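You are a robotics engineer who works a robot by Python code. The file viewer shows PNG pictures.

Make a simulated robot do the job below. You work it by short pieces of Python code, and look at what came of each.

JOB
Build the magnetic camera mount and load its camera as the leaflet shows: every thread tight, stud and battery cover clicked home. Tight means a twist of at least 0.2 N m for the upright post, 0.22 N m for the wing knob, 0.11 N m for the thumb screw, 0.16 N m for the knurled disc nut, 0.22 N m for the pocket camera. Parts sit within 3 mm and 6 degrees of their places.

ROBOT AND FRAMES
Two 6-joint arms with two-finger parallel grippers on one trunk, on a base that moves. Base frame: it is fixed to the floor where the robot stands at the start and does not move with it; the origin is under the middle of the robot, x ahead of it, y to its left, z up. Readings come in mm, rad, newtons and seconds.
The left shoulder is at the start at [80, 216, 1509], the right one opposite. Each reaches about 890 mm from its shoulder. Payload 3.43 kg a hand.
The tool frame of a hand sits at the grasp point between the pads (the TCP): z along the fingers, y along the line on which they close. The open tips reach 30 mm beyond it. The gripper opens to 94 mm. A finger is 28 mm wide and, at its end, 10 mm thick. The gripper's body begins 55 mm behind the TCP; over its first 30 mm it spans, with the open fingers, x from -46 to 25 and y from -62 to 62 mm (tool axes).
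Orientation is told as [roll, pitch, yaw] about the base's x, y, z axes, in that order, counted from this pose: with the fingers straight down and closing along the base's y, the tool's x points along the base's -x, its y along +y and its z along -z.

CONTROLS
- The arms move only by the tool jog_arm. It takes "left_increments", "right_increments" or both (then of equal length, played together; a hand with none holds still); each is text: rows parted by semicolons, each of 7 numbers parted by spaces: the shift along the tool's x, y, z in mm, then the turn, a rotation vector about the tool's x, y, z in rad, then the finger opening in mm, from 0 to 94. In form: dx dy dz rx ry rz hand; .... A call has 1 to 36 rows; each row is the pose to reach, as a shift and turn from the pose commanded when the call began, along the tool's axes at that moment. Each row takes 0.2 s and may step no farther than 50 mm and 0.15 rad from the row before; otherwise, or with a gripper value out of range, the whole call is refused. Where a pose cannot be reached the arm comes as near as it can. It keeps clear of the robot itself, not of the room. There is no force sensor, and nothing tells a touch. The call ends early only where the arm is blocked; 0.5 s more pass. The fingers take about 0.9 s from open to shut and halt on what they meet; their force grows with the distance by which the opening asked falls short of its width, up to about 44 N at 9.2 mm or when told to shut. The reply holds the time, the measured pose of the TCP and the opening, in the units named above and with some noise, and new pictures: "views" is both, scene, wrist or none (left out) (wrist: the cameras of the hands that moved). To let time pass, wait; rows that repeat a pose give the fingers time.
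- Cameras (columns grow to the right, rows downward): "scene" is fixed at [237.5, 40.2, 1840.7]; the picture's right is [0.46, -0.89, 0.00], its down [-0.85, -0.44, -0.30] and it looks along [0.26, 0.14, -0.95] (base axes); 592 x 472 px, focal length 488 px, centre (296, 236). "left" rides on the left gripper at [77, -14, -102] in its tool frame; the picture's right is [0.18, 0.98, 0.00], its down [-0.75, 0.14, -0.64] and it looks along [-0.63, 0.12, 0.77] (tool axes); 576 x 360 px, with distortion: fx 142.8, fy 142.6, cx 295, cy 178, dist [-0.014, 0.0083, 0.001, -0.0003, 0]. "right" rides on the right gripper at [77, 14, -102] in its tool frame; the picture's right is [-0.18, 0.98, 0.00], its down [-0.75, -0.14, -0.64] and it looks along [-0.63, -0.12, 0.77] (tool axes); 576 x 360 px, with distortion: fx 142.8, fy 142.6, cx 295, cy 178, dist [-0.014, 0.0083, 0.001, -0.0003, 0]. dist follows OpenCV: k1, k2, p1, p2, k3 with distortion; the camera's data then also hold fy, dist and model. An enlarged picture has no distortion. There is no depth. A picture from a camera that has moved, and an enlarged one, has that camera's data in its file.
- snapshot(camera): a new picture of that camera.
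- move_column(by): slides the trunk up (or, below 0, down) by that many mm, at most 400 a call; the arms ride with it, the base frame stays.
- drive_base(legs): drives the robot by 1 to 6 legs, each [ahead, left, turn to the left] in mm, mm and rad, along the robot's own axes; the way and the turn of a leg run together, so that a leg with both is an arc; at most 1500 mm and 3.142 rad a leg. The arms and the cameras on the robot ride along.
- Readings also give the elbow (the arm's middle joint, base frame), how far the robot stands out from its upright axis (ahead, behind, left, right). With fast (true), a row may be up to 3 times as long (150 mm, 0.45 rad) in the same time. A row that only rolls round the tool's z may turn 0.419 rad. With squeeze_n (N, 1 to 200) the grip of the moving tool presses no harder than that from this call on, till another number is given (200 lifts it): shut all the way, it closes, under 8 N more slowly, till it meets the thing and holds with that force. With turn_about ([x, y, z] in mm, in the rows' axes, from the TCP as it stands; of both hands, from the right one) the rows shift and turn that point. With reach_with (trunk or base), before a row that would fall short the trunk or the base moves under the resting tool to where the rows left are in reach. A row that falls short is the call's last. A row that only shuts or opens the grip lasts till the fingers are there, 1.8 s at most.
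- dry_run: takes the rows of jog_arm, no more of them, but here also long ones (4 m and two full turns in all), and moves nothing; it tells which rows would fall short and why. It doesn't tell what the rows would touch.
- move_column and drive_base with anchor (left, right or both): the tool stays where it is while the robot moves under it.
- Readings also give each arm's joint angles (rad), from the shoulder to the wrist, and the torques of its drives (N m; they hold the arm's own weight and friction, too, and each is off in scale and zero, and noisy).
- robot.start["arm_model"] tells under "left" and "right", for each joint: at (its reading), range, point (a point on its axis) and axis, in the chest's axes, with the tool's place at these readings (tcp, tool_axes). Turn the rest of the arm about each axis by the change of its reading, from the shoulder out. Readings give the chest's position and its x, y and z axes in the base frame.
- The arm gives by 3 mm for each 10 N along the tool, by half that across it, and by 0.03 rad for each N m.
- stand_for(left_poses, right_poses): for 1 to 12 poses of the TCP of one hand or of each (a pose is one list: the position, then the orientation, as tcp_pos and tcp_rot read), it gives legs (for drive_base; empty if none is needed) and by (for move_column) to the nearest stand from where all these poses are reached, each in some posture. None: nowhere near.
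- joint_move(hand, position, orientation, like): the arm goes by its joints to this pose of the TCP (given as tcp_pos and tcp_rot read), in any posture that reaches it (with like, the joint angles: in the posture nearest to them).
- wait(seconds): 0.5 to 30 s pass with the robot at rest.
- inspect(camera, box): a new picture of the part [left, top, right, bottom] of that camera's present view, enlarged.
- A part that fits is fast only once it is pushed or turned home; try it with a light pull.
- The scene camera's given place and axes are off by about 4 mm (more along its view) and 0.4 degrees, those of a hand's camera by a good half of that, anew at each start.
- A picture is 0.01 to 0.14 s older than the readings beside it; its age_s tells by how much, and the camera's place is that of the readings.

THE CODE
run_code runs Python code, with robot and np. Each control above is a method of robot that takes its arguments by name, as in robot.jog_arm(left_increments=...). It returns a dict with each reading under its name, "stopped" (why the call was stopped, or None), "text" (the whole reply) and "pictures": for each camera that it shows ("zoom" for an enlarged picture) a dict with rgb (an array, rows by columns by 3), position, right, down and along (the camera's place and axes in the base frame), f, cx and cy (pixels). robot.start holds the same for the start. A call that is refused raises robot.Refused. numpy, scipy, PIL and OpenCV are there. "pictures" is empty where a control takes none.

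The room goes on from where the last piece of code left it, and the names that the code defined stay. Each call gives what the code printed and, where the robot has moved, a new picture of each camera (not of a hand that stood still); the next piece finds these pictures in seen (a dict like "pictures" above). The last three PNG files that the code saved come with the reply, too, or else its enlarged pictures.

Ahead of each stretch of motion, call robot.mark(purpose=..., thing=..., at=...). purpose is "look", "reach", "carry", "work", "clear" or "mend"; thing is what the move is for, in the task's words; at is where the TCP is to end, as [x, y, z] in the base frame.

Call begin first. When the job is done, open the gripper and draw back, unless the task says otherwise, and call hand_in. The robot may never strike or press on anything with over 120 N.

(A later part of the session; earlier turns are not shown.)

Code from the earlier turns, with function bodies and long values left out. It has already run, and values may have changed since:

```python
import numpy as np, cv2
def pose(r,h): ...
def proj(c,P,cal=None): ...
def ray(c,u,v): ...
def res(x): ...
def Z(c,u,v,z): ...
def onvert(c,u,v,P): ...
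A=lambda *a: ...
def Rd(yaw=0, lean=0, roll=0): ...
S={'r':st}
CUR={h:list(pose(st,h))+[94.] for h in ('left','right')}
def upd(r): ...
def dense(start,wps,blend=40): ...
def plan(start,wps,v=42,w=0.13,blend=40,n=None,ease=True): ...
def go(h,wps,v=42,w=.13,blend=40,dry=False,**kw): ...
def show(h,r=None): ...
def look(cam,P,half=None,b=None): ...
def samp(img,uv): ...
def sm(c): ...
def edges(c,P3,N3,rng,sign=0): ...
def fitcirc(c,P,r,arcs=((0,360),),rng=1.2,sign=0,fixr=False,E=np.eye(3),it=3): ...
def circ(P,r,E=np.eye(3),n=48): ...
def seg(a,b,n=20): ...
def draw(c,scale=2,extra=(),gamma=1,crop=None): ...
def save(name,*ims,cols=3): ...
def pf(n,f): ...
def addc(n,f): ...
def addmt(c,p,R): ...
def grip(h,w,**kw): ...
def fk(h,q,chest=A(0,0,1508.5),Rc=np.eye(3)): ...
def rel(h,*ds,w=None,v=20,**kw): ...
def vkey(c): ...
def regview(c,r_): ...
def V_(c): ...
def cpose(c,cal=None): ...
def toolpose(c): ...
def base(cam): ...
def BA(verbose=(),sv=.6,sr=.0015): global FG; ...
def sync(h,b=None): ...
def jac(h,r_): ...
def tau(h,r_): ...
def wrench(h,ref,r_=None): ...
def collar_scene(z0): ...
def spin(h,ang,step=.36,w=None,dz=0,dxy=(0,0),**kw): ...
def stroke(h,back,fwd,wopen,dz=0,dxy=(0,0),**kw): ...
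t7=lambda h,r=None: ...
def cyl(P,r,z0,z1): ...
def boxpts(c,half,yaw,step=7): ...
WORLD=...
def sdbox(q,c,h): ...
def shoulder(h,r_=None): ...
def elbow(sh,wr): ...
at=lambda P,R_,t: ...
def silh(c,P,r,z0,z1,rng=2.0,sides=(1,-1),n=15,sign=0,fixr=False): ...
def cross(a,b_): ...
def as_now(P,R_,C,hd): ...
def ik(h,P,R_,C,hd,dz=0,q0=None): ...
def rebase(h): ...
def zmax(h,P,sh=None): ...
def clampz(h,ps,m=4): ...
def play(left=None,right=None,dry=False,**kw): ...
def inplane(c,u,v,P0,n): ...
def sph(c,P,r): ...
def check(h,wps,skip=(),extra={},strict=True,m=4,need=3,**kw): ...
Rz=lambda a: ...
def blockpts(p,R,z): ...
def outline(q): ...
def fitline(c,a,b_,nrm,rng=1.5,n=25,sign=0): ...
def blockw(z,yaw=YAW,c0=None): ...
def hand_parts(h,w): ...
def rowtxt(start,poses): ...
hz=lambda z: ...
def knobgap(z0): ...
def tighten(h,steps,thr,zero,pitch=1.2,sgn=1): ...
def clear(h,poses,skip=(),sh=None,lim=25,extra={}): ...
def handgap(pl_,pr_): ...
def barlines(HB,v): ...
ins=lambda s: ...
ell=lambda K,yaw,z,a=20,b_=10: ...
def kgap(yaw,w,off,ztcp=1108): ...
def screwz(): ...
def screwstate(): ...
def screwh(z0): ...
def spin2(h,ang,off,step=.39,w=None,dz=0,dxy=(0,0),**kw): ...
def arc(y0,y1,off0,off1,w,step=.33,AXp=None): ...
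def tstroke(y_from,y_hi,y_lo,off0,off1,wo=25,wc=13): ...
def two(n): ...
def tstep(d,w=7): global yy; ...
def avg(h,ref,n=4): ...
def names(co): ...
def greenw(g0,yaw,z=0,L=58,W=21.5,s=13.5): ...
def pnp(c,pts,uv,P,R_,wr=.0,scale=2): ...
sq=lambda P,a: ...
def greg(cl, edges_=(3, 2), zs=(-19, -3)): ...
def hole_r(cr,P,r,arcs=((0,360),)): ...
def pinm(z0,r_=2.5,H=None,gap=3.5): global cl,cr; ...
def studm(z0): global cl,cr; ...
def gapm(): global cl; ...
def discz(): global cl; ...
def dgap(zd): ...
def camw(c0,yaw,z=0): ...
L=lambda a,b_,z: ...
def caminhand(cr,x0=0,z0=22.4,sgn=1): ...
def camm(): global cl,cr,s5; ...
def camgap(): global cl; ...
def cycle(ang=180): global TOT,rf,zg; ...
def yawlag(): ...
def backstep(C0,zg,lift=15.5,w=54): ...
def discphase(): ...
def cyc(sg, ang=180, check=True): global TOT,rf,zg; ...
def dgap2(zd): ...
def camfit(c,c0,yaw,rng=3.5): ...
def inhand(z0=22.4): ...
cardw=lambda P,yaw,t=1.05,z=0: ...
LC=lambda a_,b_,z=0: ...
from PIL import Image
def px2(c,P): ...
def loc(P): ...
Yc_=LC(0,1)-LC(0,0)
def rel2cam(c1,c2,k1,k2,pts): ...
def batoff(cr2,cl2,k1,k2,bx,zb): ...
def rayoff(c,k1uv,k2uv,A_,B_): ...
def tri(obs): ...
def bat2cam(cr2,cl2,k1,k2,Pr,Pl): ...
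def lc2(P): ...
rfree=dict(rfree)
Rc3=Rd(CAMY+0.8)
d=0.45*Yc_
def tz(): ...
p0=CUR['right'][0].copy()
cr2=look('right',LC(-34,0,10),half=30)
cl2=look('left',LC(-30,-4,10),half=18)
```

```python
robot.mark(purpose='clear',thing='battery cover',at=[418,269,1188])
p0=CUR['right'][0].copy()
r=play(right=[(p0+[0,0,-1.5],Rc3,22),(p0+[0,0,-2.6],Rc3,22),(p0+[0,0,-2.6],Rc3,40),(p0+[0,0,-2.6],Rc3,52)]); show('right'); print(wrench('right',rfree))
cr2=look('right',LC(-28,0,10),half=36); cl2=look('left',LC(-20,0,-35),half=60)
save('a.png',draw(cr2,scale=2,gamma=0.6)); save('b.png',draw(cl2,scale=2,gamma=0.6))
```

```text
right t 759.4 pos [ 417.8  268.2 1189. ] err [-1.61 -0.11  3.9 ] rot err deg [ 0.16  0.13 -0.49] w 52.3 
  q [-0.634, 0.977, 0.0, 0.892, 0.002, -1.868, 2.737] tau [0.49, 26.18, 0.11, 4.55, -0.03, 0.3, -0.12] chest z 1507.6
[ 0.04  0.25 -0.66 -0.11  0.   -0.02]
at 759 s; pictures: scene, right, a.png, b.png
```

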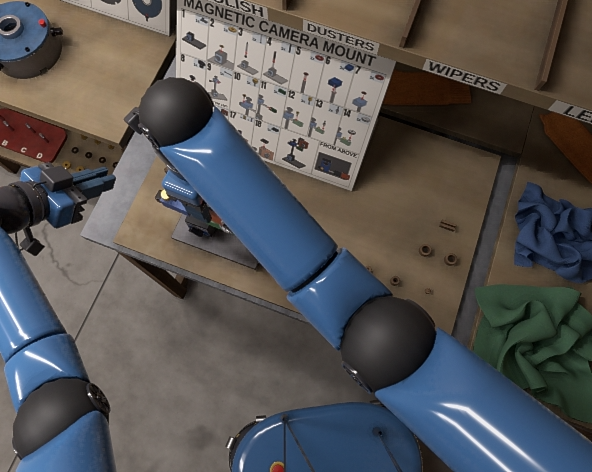

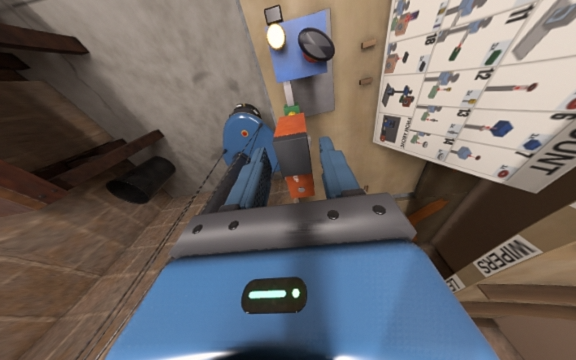

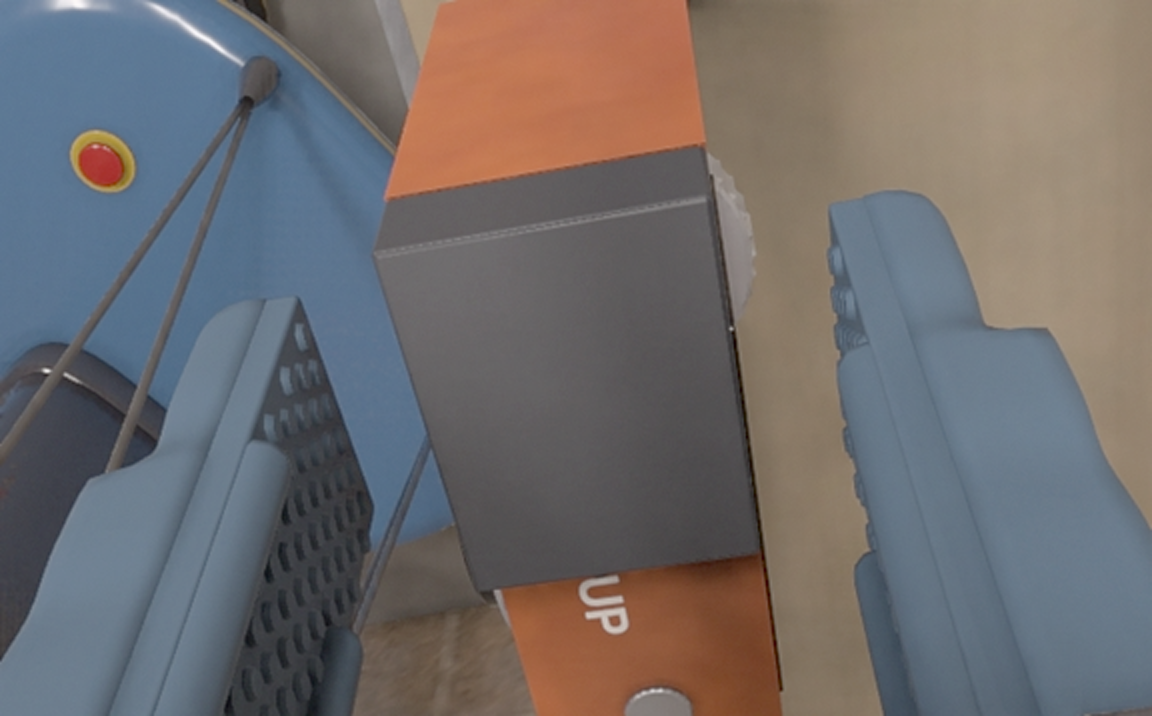

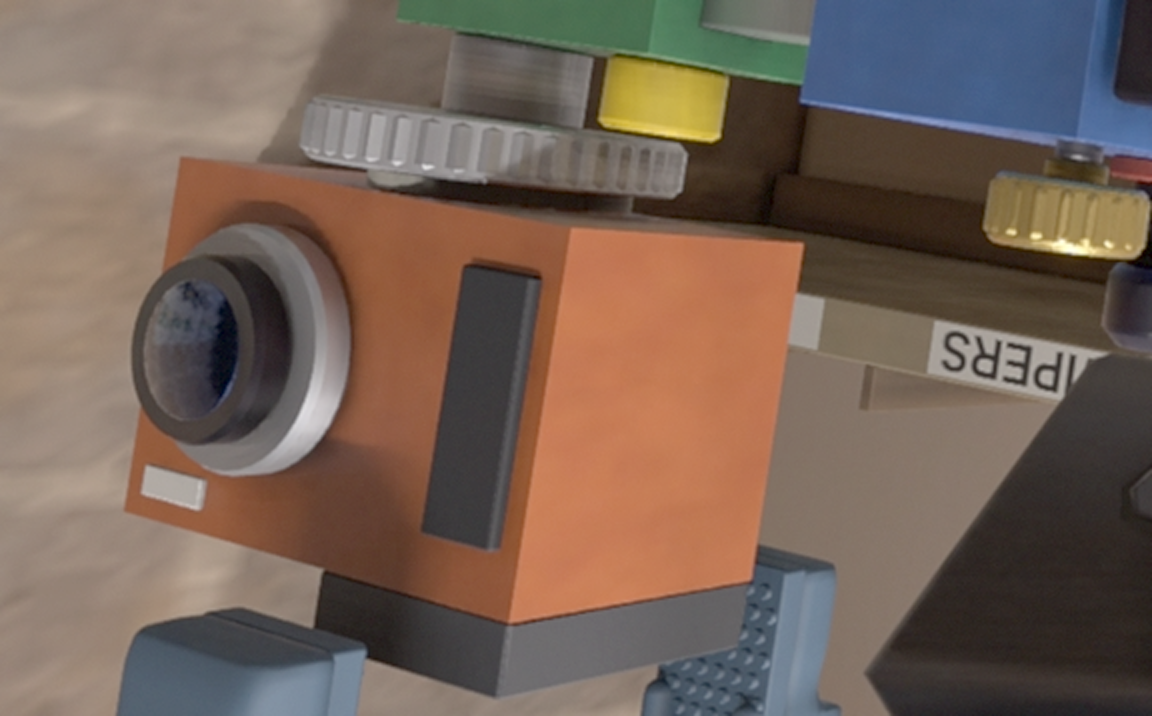

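```python
c1=look('left',[430,330,1070],half=75); c2=look('left',[440,330,930],half=100)
save('a.png',draw(c1,scale=2,gamma=0.7)); save('b.png',draw(c2,scale=2,gamma=0.7))
WORLD['coveron']=np.array([LC(a_,b_,z_) for a_ in np.linspace(-45,-3,8) for b_ in np.linspace(-16,16,6) for z_ in (5,11.5)])
p0=CUR['right'][0].copy()
wps=[(p0+[0,0,30],Rc3,60,10),(p0+[70,-30,30],Rc3,70,40),(np.array([510,110,1110]),Rc3,80,60),(np.array([470,10,1040]),Rc3,80)]
rowsR=check('right',wps,skip=(),strict=False)
for p,R_,w in rowsR: print(np.round(p,1),round(w),end=' ')
pl,Rl,wl=CUR['left']; print(pl)
wl_=[(pl+np.array([-110,20,40]),Rl,60)]
rowsL=check('left',wl_,skip=(),strict=False,v=16)
print(len(rowsR),len(rowsL)); 
for p,R_,w in rowsL: print(np.round(p,1),round(w),end=' ')
```

```text
clearance (50 rows): {('camon', 'finger'): (7.3, 17), ('cardon', 'finger'): (19.1, 0), ('bat1on', 'finger'): (13.9, 0), ('bat2on', 'finger'): (14.1, 0), ('coveron', 'finger'): (8.7, 0)}
every row is in reach
[ 419.5  268.3 1207.3] 58 [ 452.9  254.  1215.1] 65 [ 484.3  231.4 1207.1] 69 [ 495.5  200.6 1184.2] 73 [ 500.4  169.6 1158.8] 75 [ 504.5  138.4 1133.4] 78 [ 503.   106.5 1108.7] 80 [ 495.4   74.5 1085.3] 80 [ 483.2   43.  1063.1] 80 [ 473.8   19.4 1046.6] 80 [ 470.   10. 1040.] 80 [ 375.1  489.6 1069.3]
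clearance (17 rows): {}
every row is in reach
11 9
[ 367.1  491.  1072.2] 14 [ 352.7  493.7 1077.5] 20 [ 338.2  496.3 1082.7] 27 [ 323.7  498.9 1088. ] 33 [ 309.2  501.6 1093.2] 40 [ 294.8  504.2 1098.5] 47 [ 280.3  506.8 1103.8] 53 [ 269.4  508.8 1107.7] 58 [ 265.1  509.6 1109.3] 60
at 759 s; pictures: scene, a.png, b.png
```

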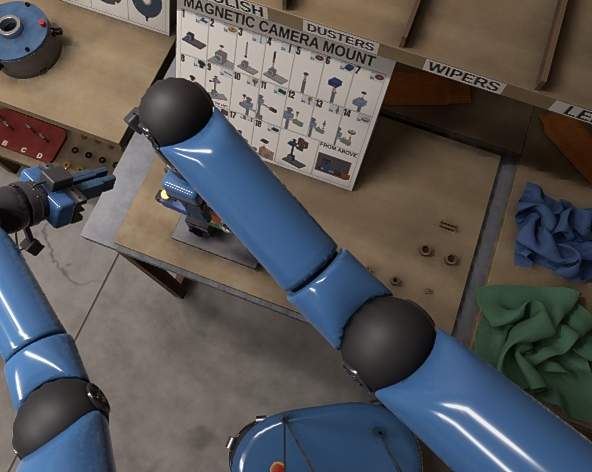

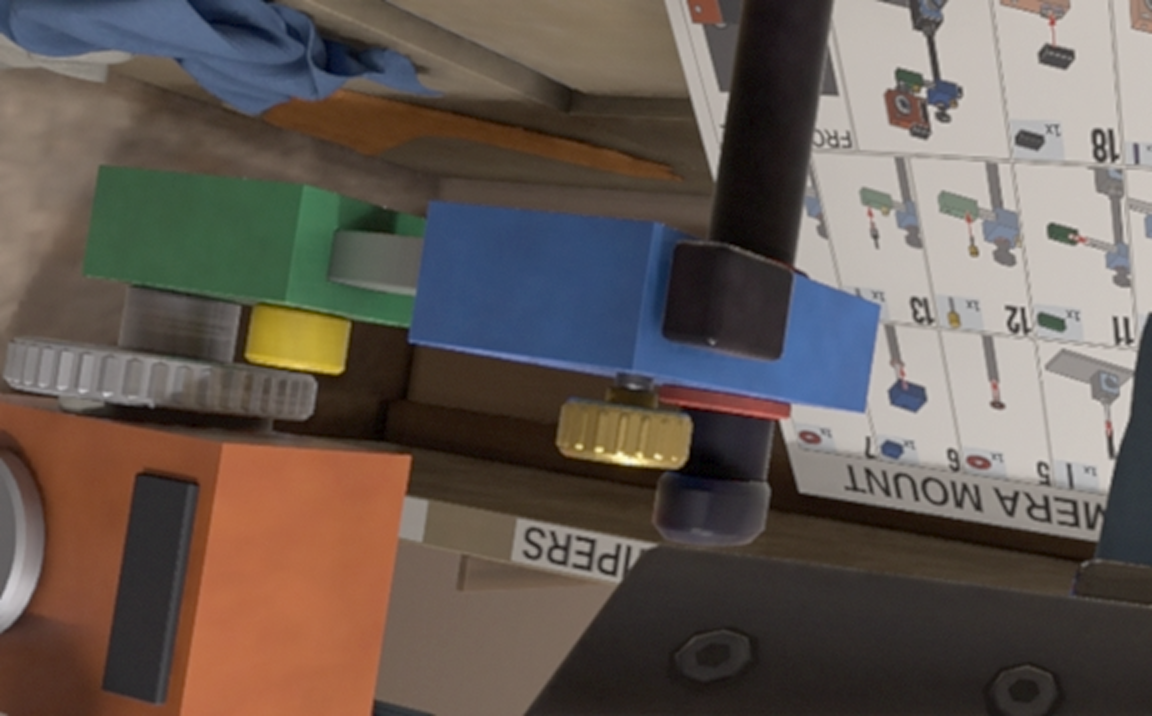

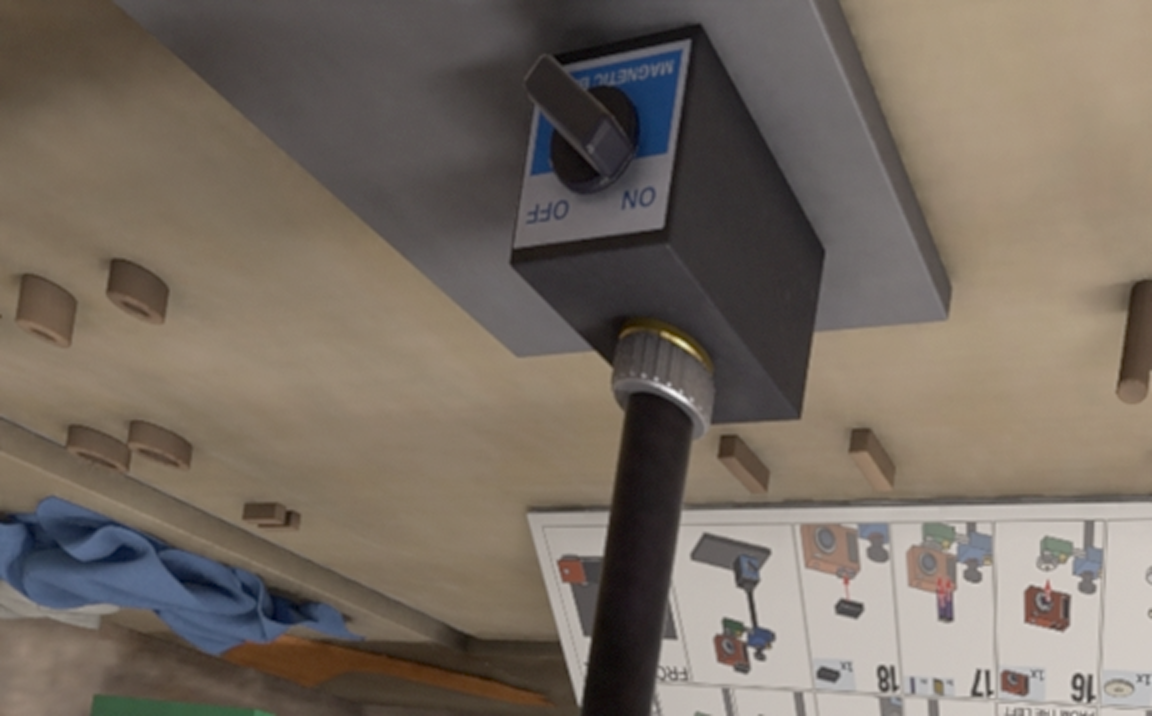

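```python
wps=[(p0+[0,0,32],Rc3,56,10),(p0+[90,-25,30],Rc3,60,40),(np.array([535,110,1115]),Rc3,70,60),(np.array([490,10,1040]),Rc3,80)]
rowsR=check('right',wps,skip=(),strict=True)
rowsR=list(rowsR); rowsL=list(rowsL)
n=len(rowsR)
s_=[(1-np.cos(np.pi*(i+1)/n))/2 for i in range(n)]
rowsL=[(pl+np.array([-110,20,40])*t_,Rl,10+70*t_) for t_ in s_]
print(play(left=rowsL,right=rowsR,dry=True)['text'][:200])
robot.mark(purpose='clear',thing='camera mount',at=[487,10,1042])
r=play(left=rowsL,right=rowsR); show('right'); show('left')
cs=look('scene',[425,290,1100],half=130); save('a.png',draw(cs,scale=2,gamma=0.8))
cr=look('right',[425,280,1080],half=130); save('b.png',draw(cr,scale=2,gamma=0.7))
```

```text
clearance (53 rows): {('camon', 'finger'): (10.2, 0), ('cardon', 'finger'): (18.7, 0), ('bat1on', 'finger'): (13.5, 0), ('bat2on', 'finger'): (13.8, 0), ('coveron', 'finger'): (8.4, 0)}
every row is in reach
every row is in reach
every row is in reach
right t 763.5 pos [ 486.9   10.3 1043. ] err [-3.1  0.3  3. ] rot err deg [-0.13  0.22 -0.49] w 80.2 
  q [-0.286, 0.264, 0.0, 1.677, 0.002, -1.944, 2.386] tau [0.23, 15.05, 0.29, 4.75, -0.01, 0.28, -0.11] chest z 1507.6
left t 763.5 pos [ 265.8  512.3 1109.6] err [0.7 2.7 0.3] rot err deg [ 0.12  0.15 -0.08] w 79.9 
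  q [0.691, 0.59, 0.0, 1.143, 0.88, -1.674, -1.443] tau [-0.73, 16.57, 0.65, 6.96, 0.95, -0.07, 0.0] chest z 1507.6
at 764 s; pictures: scene, right, left, a.png, b.png
```

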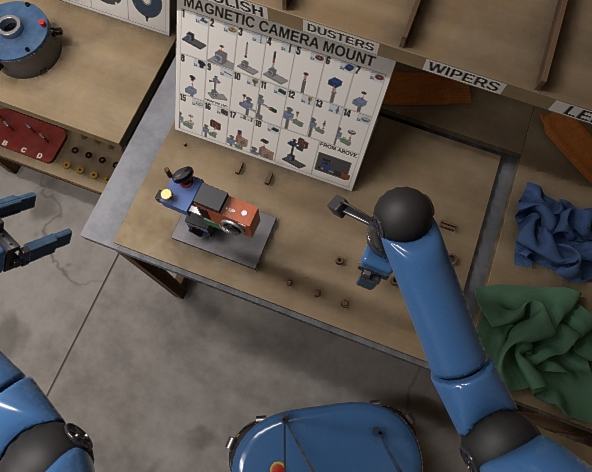

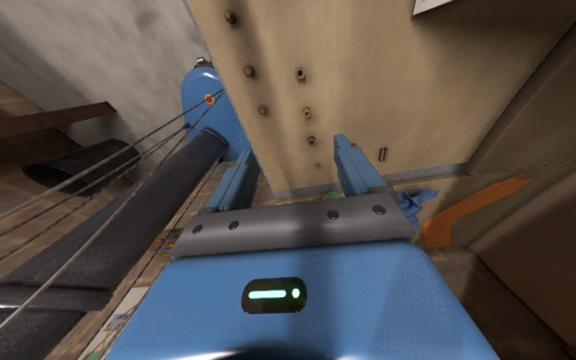

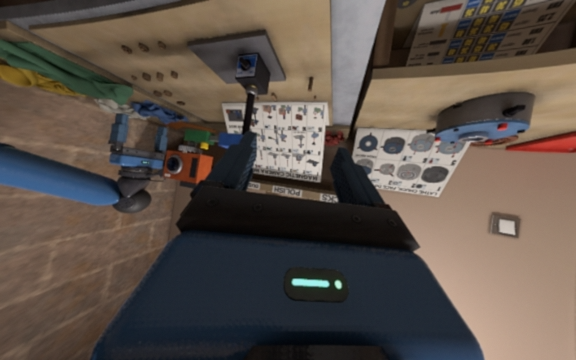

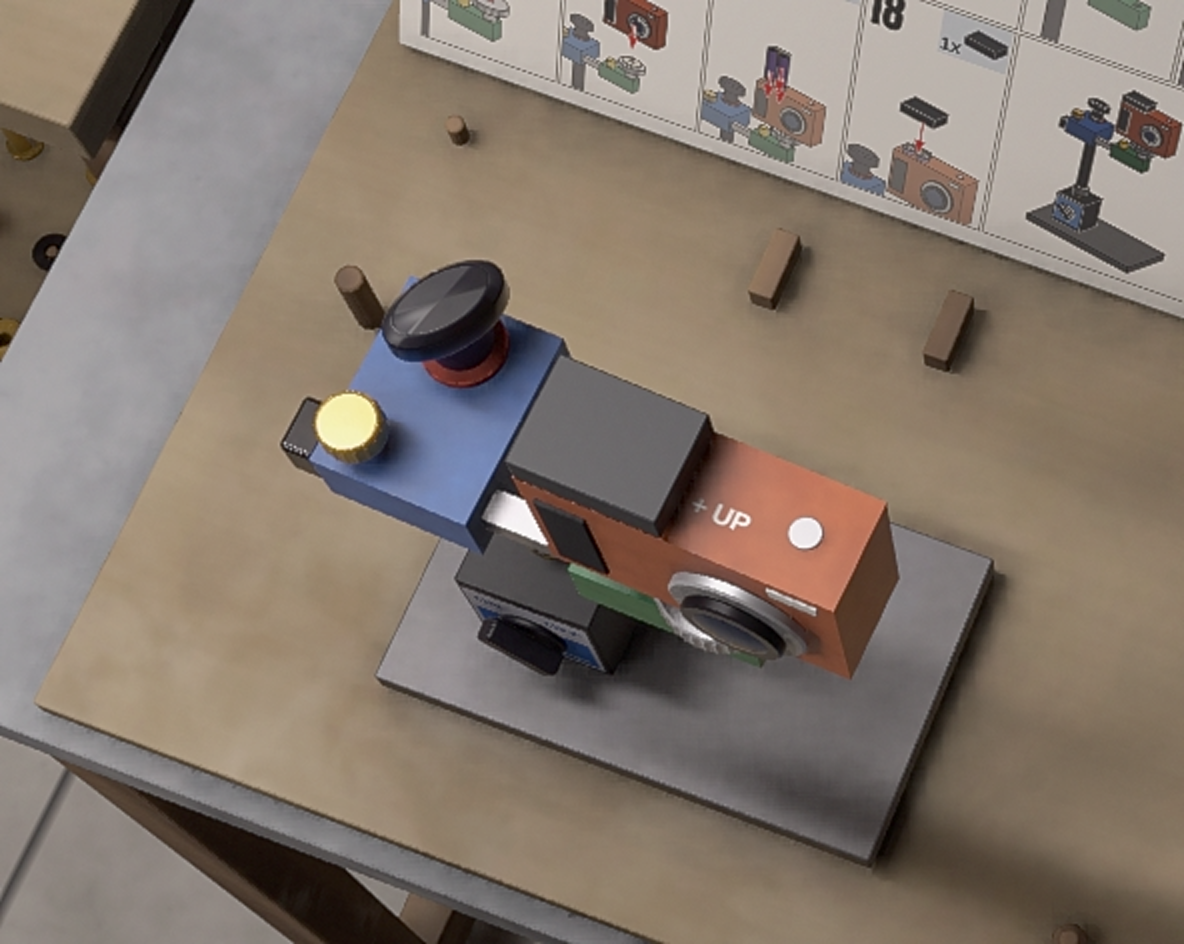

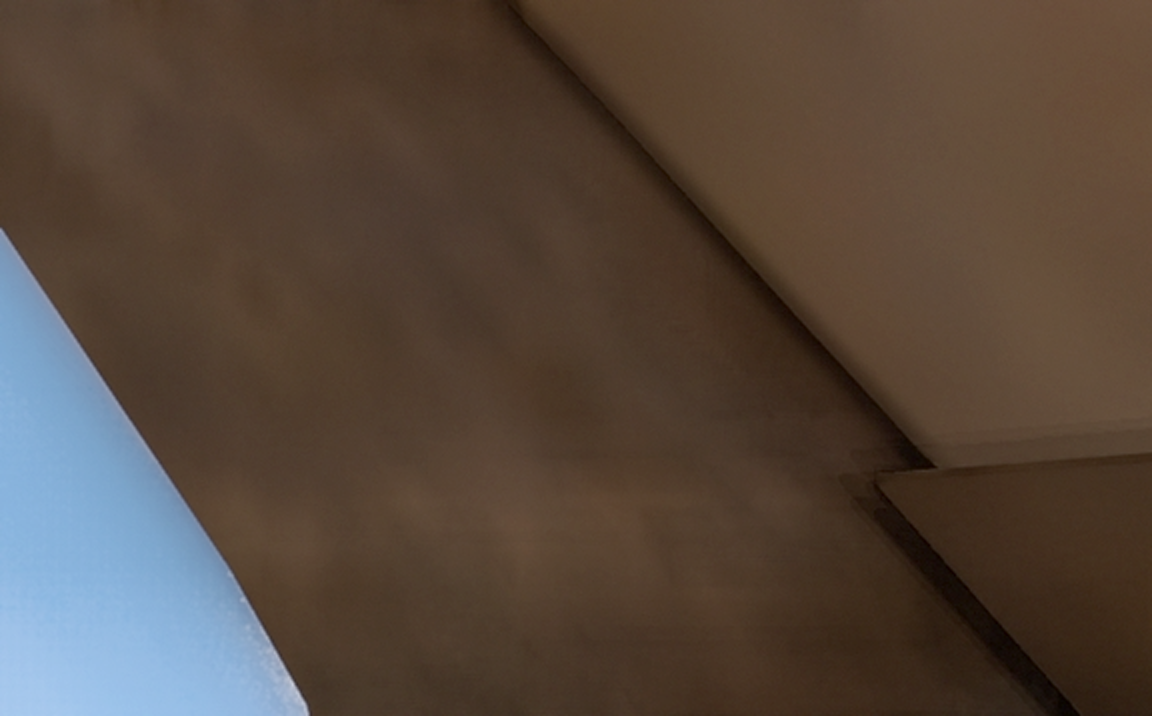

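```python
a_=Z(cs,849,618,1154.7); b_=Z(cs,887,502,1154.7); c_1=Z(cs,668,540,1154.7)
print('front edge azimuth',np.degrees(np.arctan2(*(a_-c_1)[1::-1])),'corners local',np.round(loc(a_),1),np.round(loc(b_),1))
cz=look('scene',LC(0,0,0),half=55)
c0_=cz[0] if not isinstance(cz,dict) else cz
c0_['ov']=[seg(LC(-3,-16),LC(45,-16)),seg(LC(45,-16),LC(45,16)),seg(LC(45,16),LC(-3,16))]+[seg(LC(*p,11.3),LC(*q,11.3)) for p,q in (((-45,-16),(-3,-16)),((-3,-16),(-3,16)),((-3,16),(-45,16)),((-45,16),(-45,-16)))]
save('a.png',draw(cz,scale=2,gamma=0.8))
s0=robot.start['pictures']['scene']['rgb']; s1=robot.snapshot(camera='scene')['pictures']['scene']['rgb']
im=Image.fromarray(np.hstack([s0,s1])); im.resize((int(im.width*1.6),int(im.height*1.6)),Image.LANCZOS).save('b.png')
```

```text
front edge azimuth -86.48123633619275 corners local [ 49.3 -16.    0. ] [45.1 16.1  0. ]
at 764 s; pictures: a.png, b.png
```

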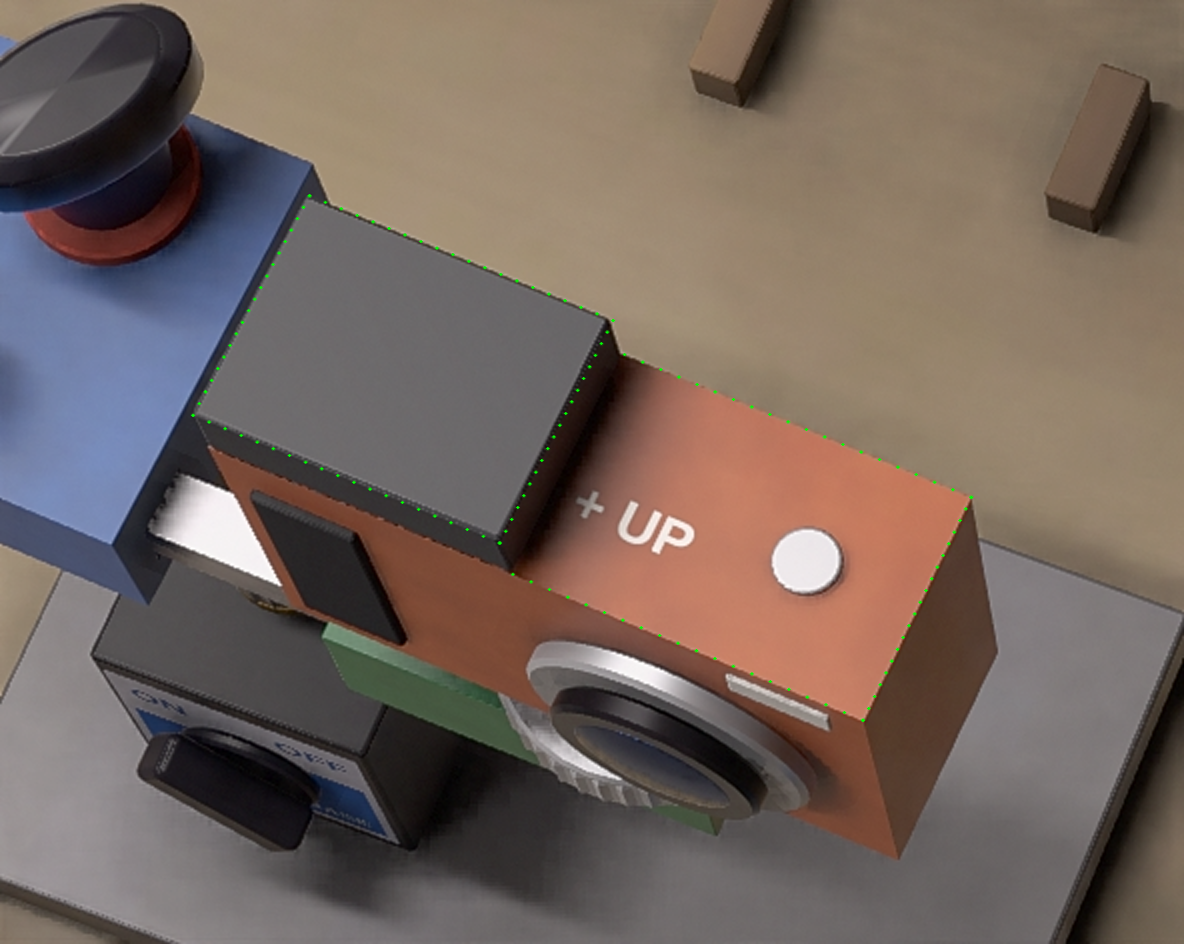

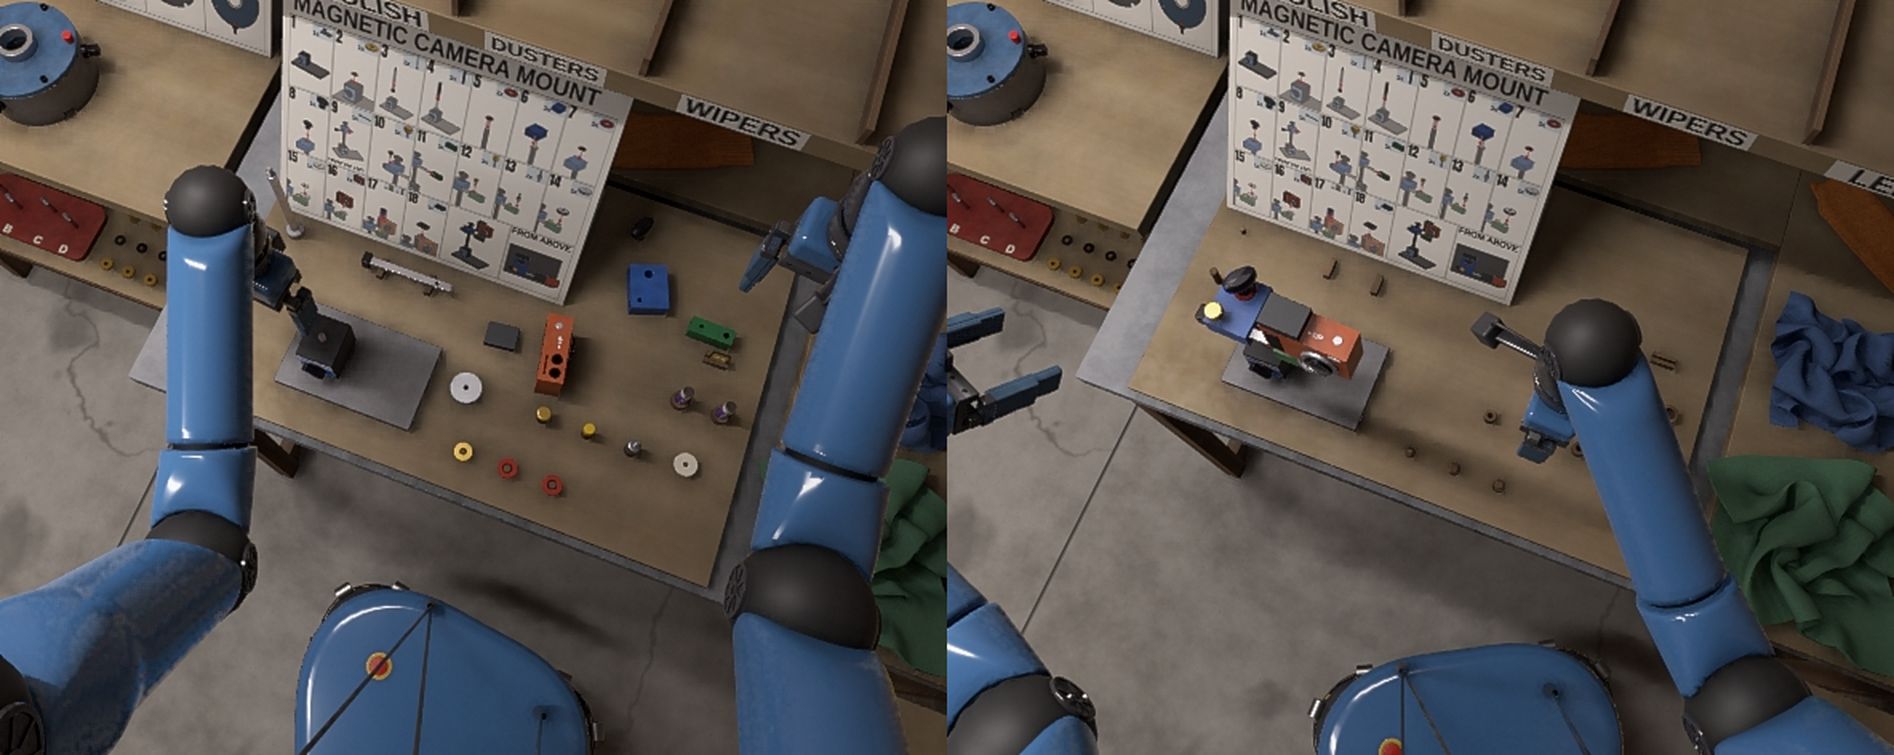

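Request:
hand_in()

```text
Handed in.
```

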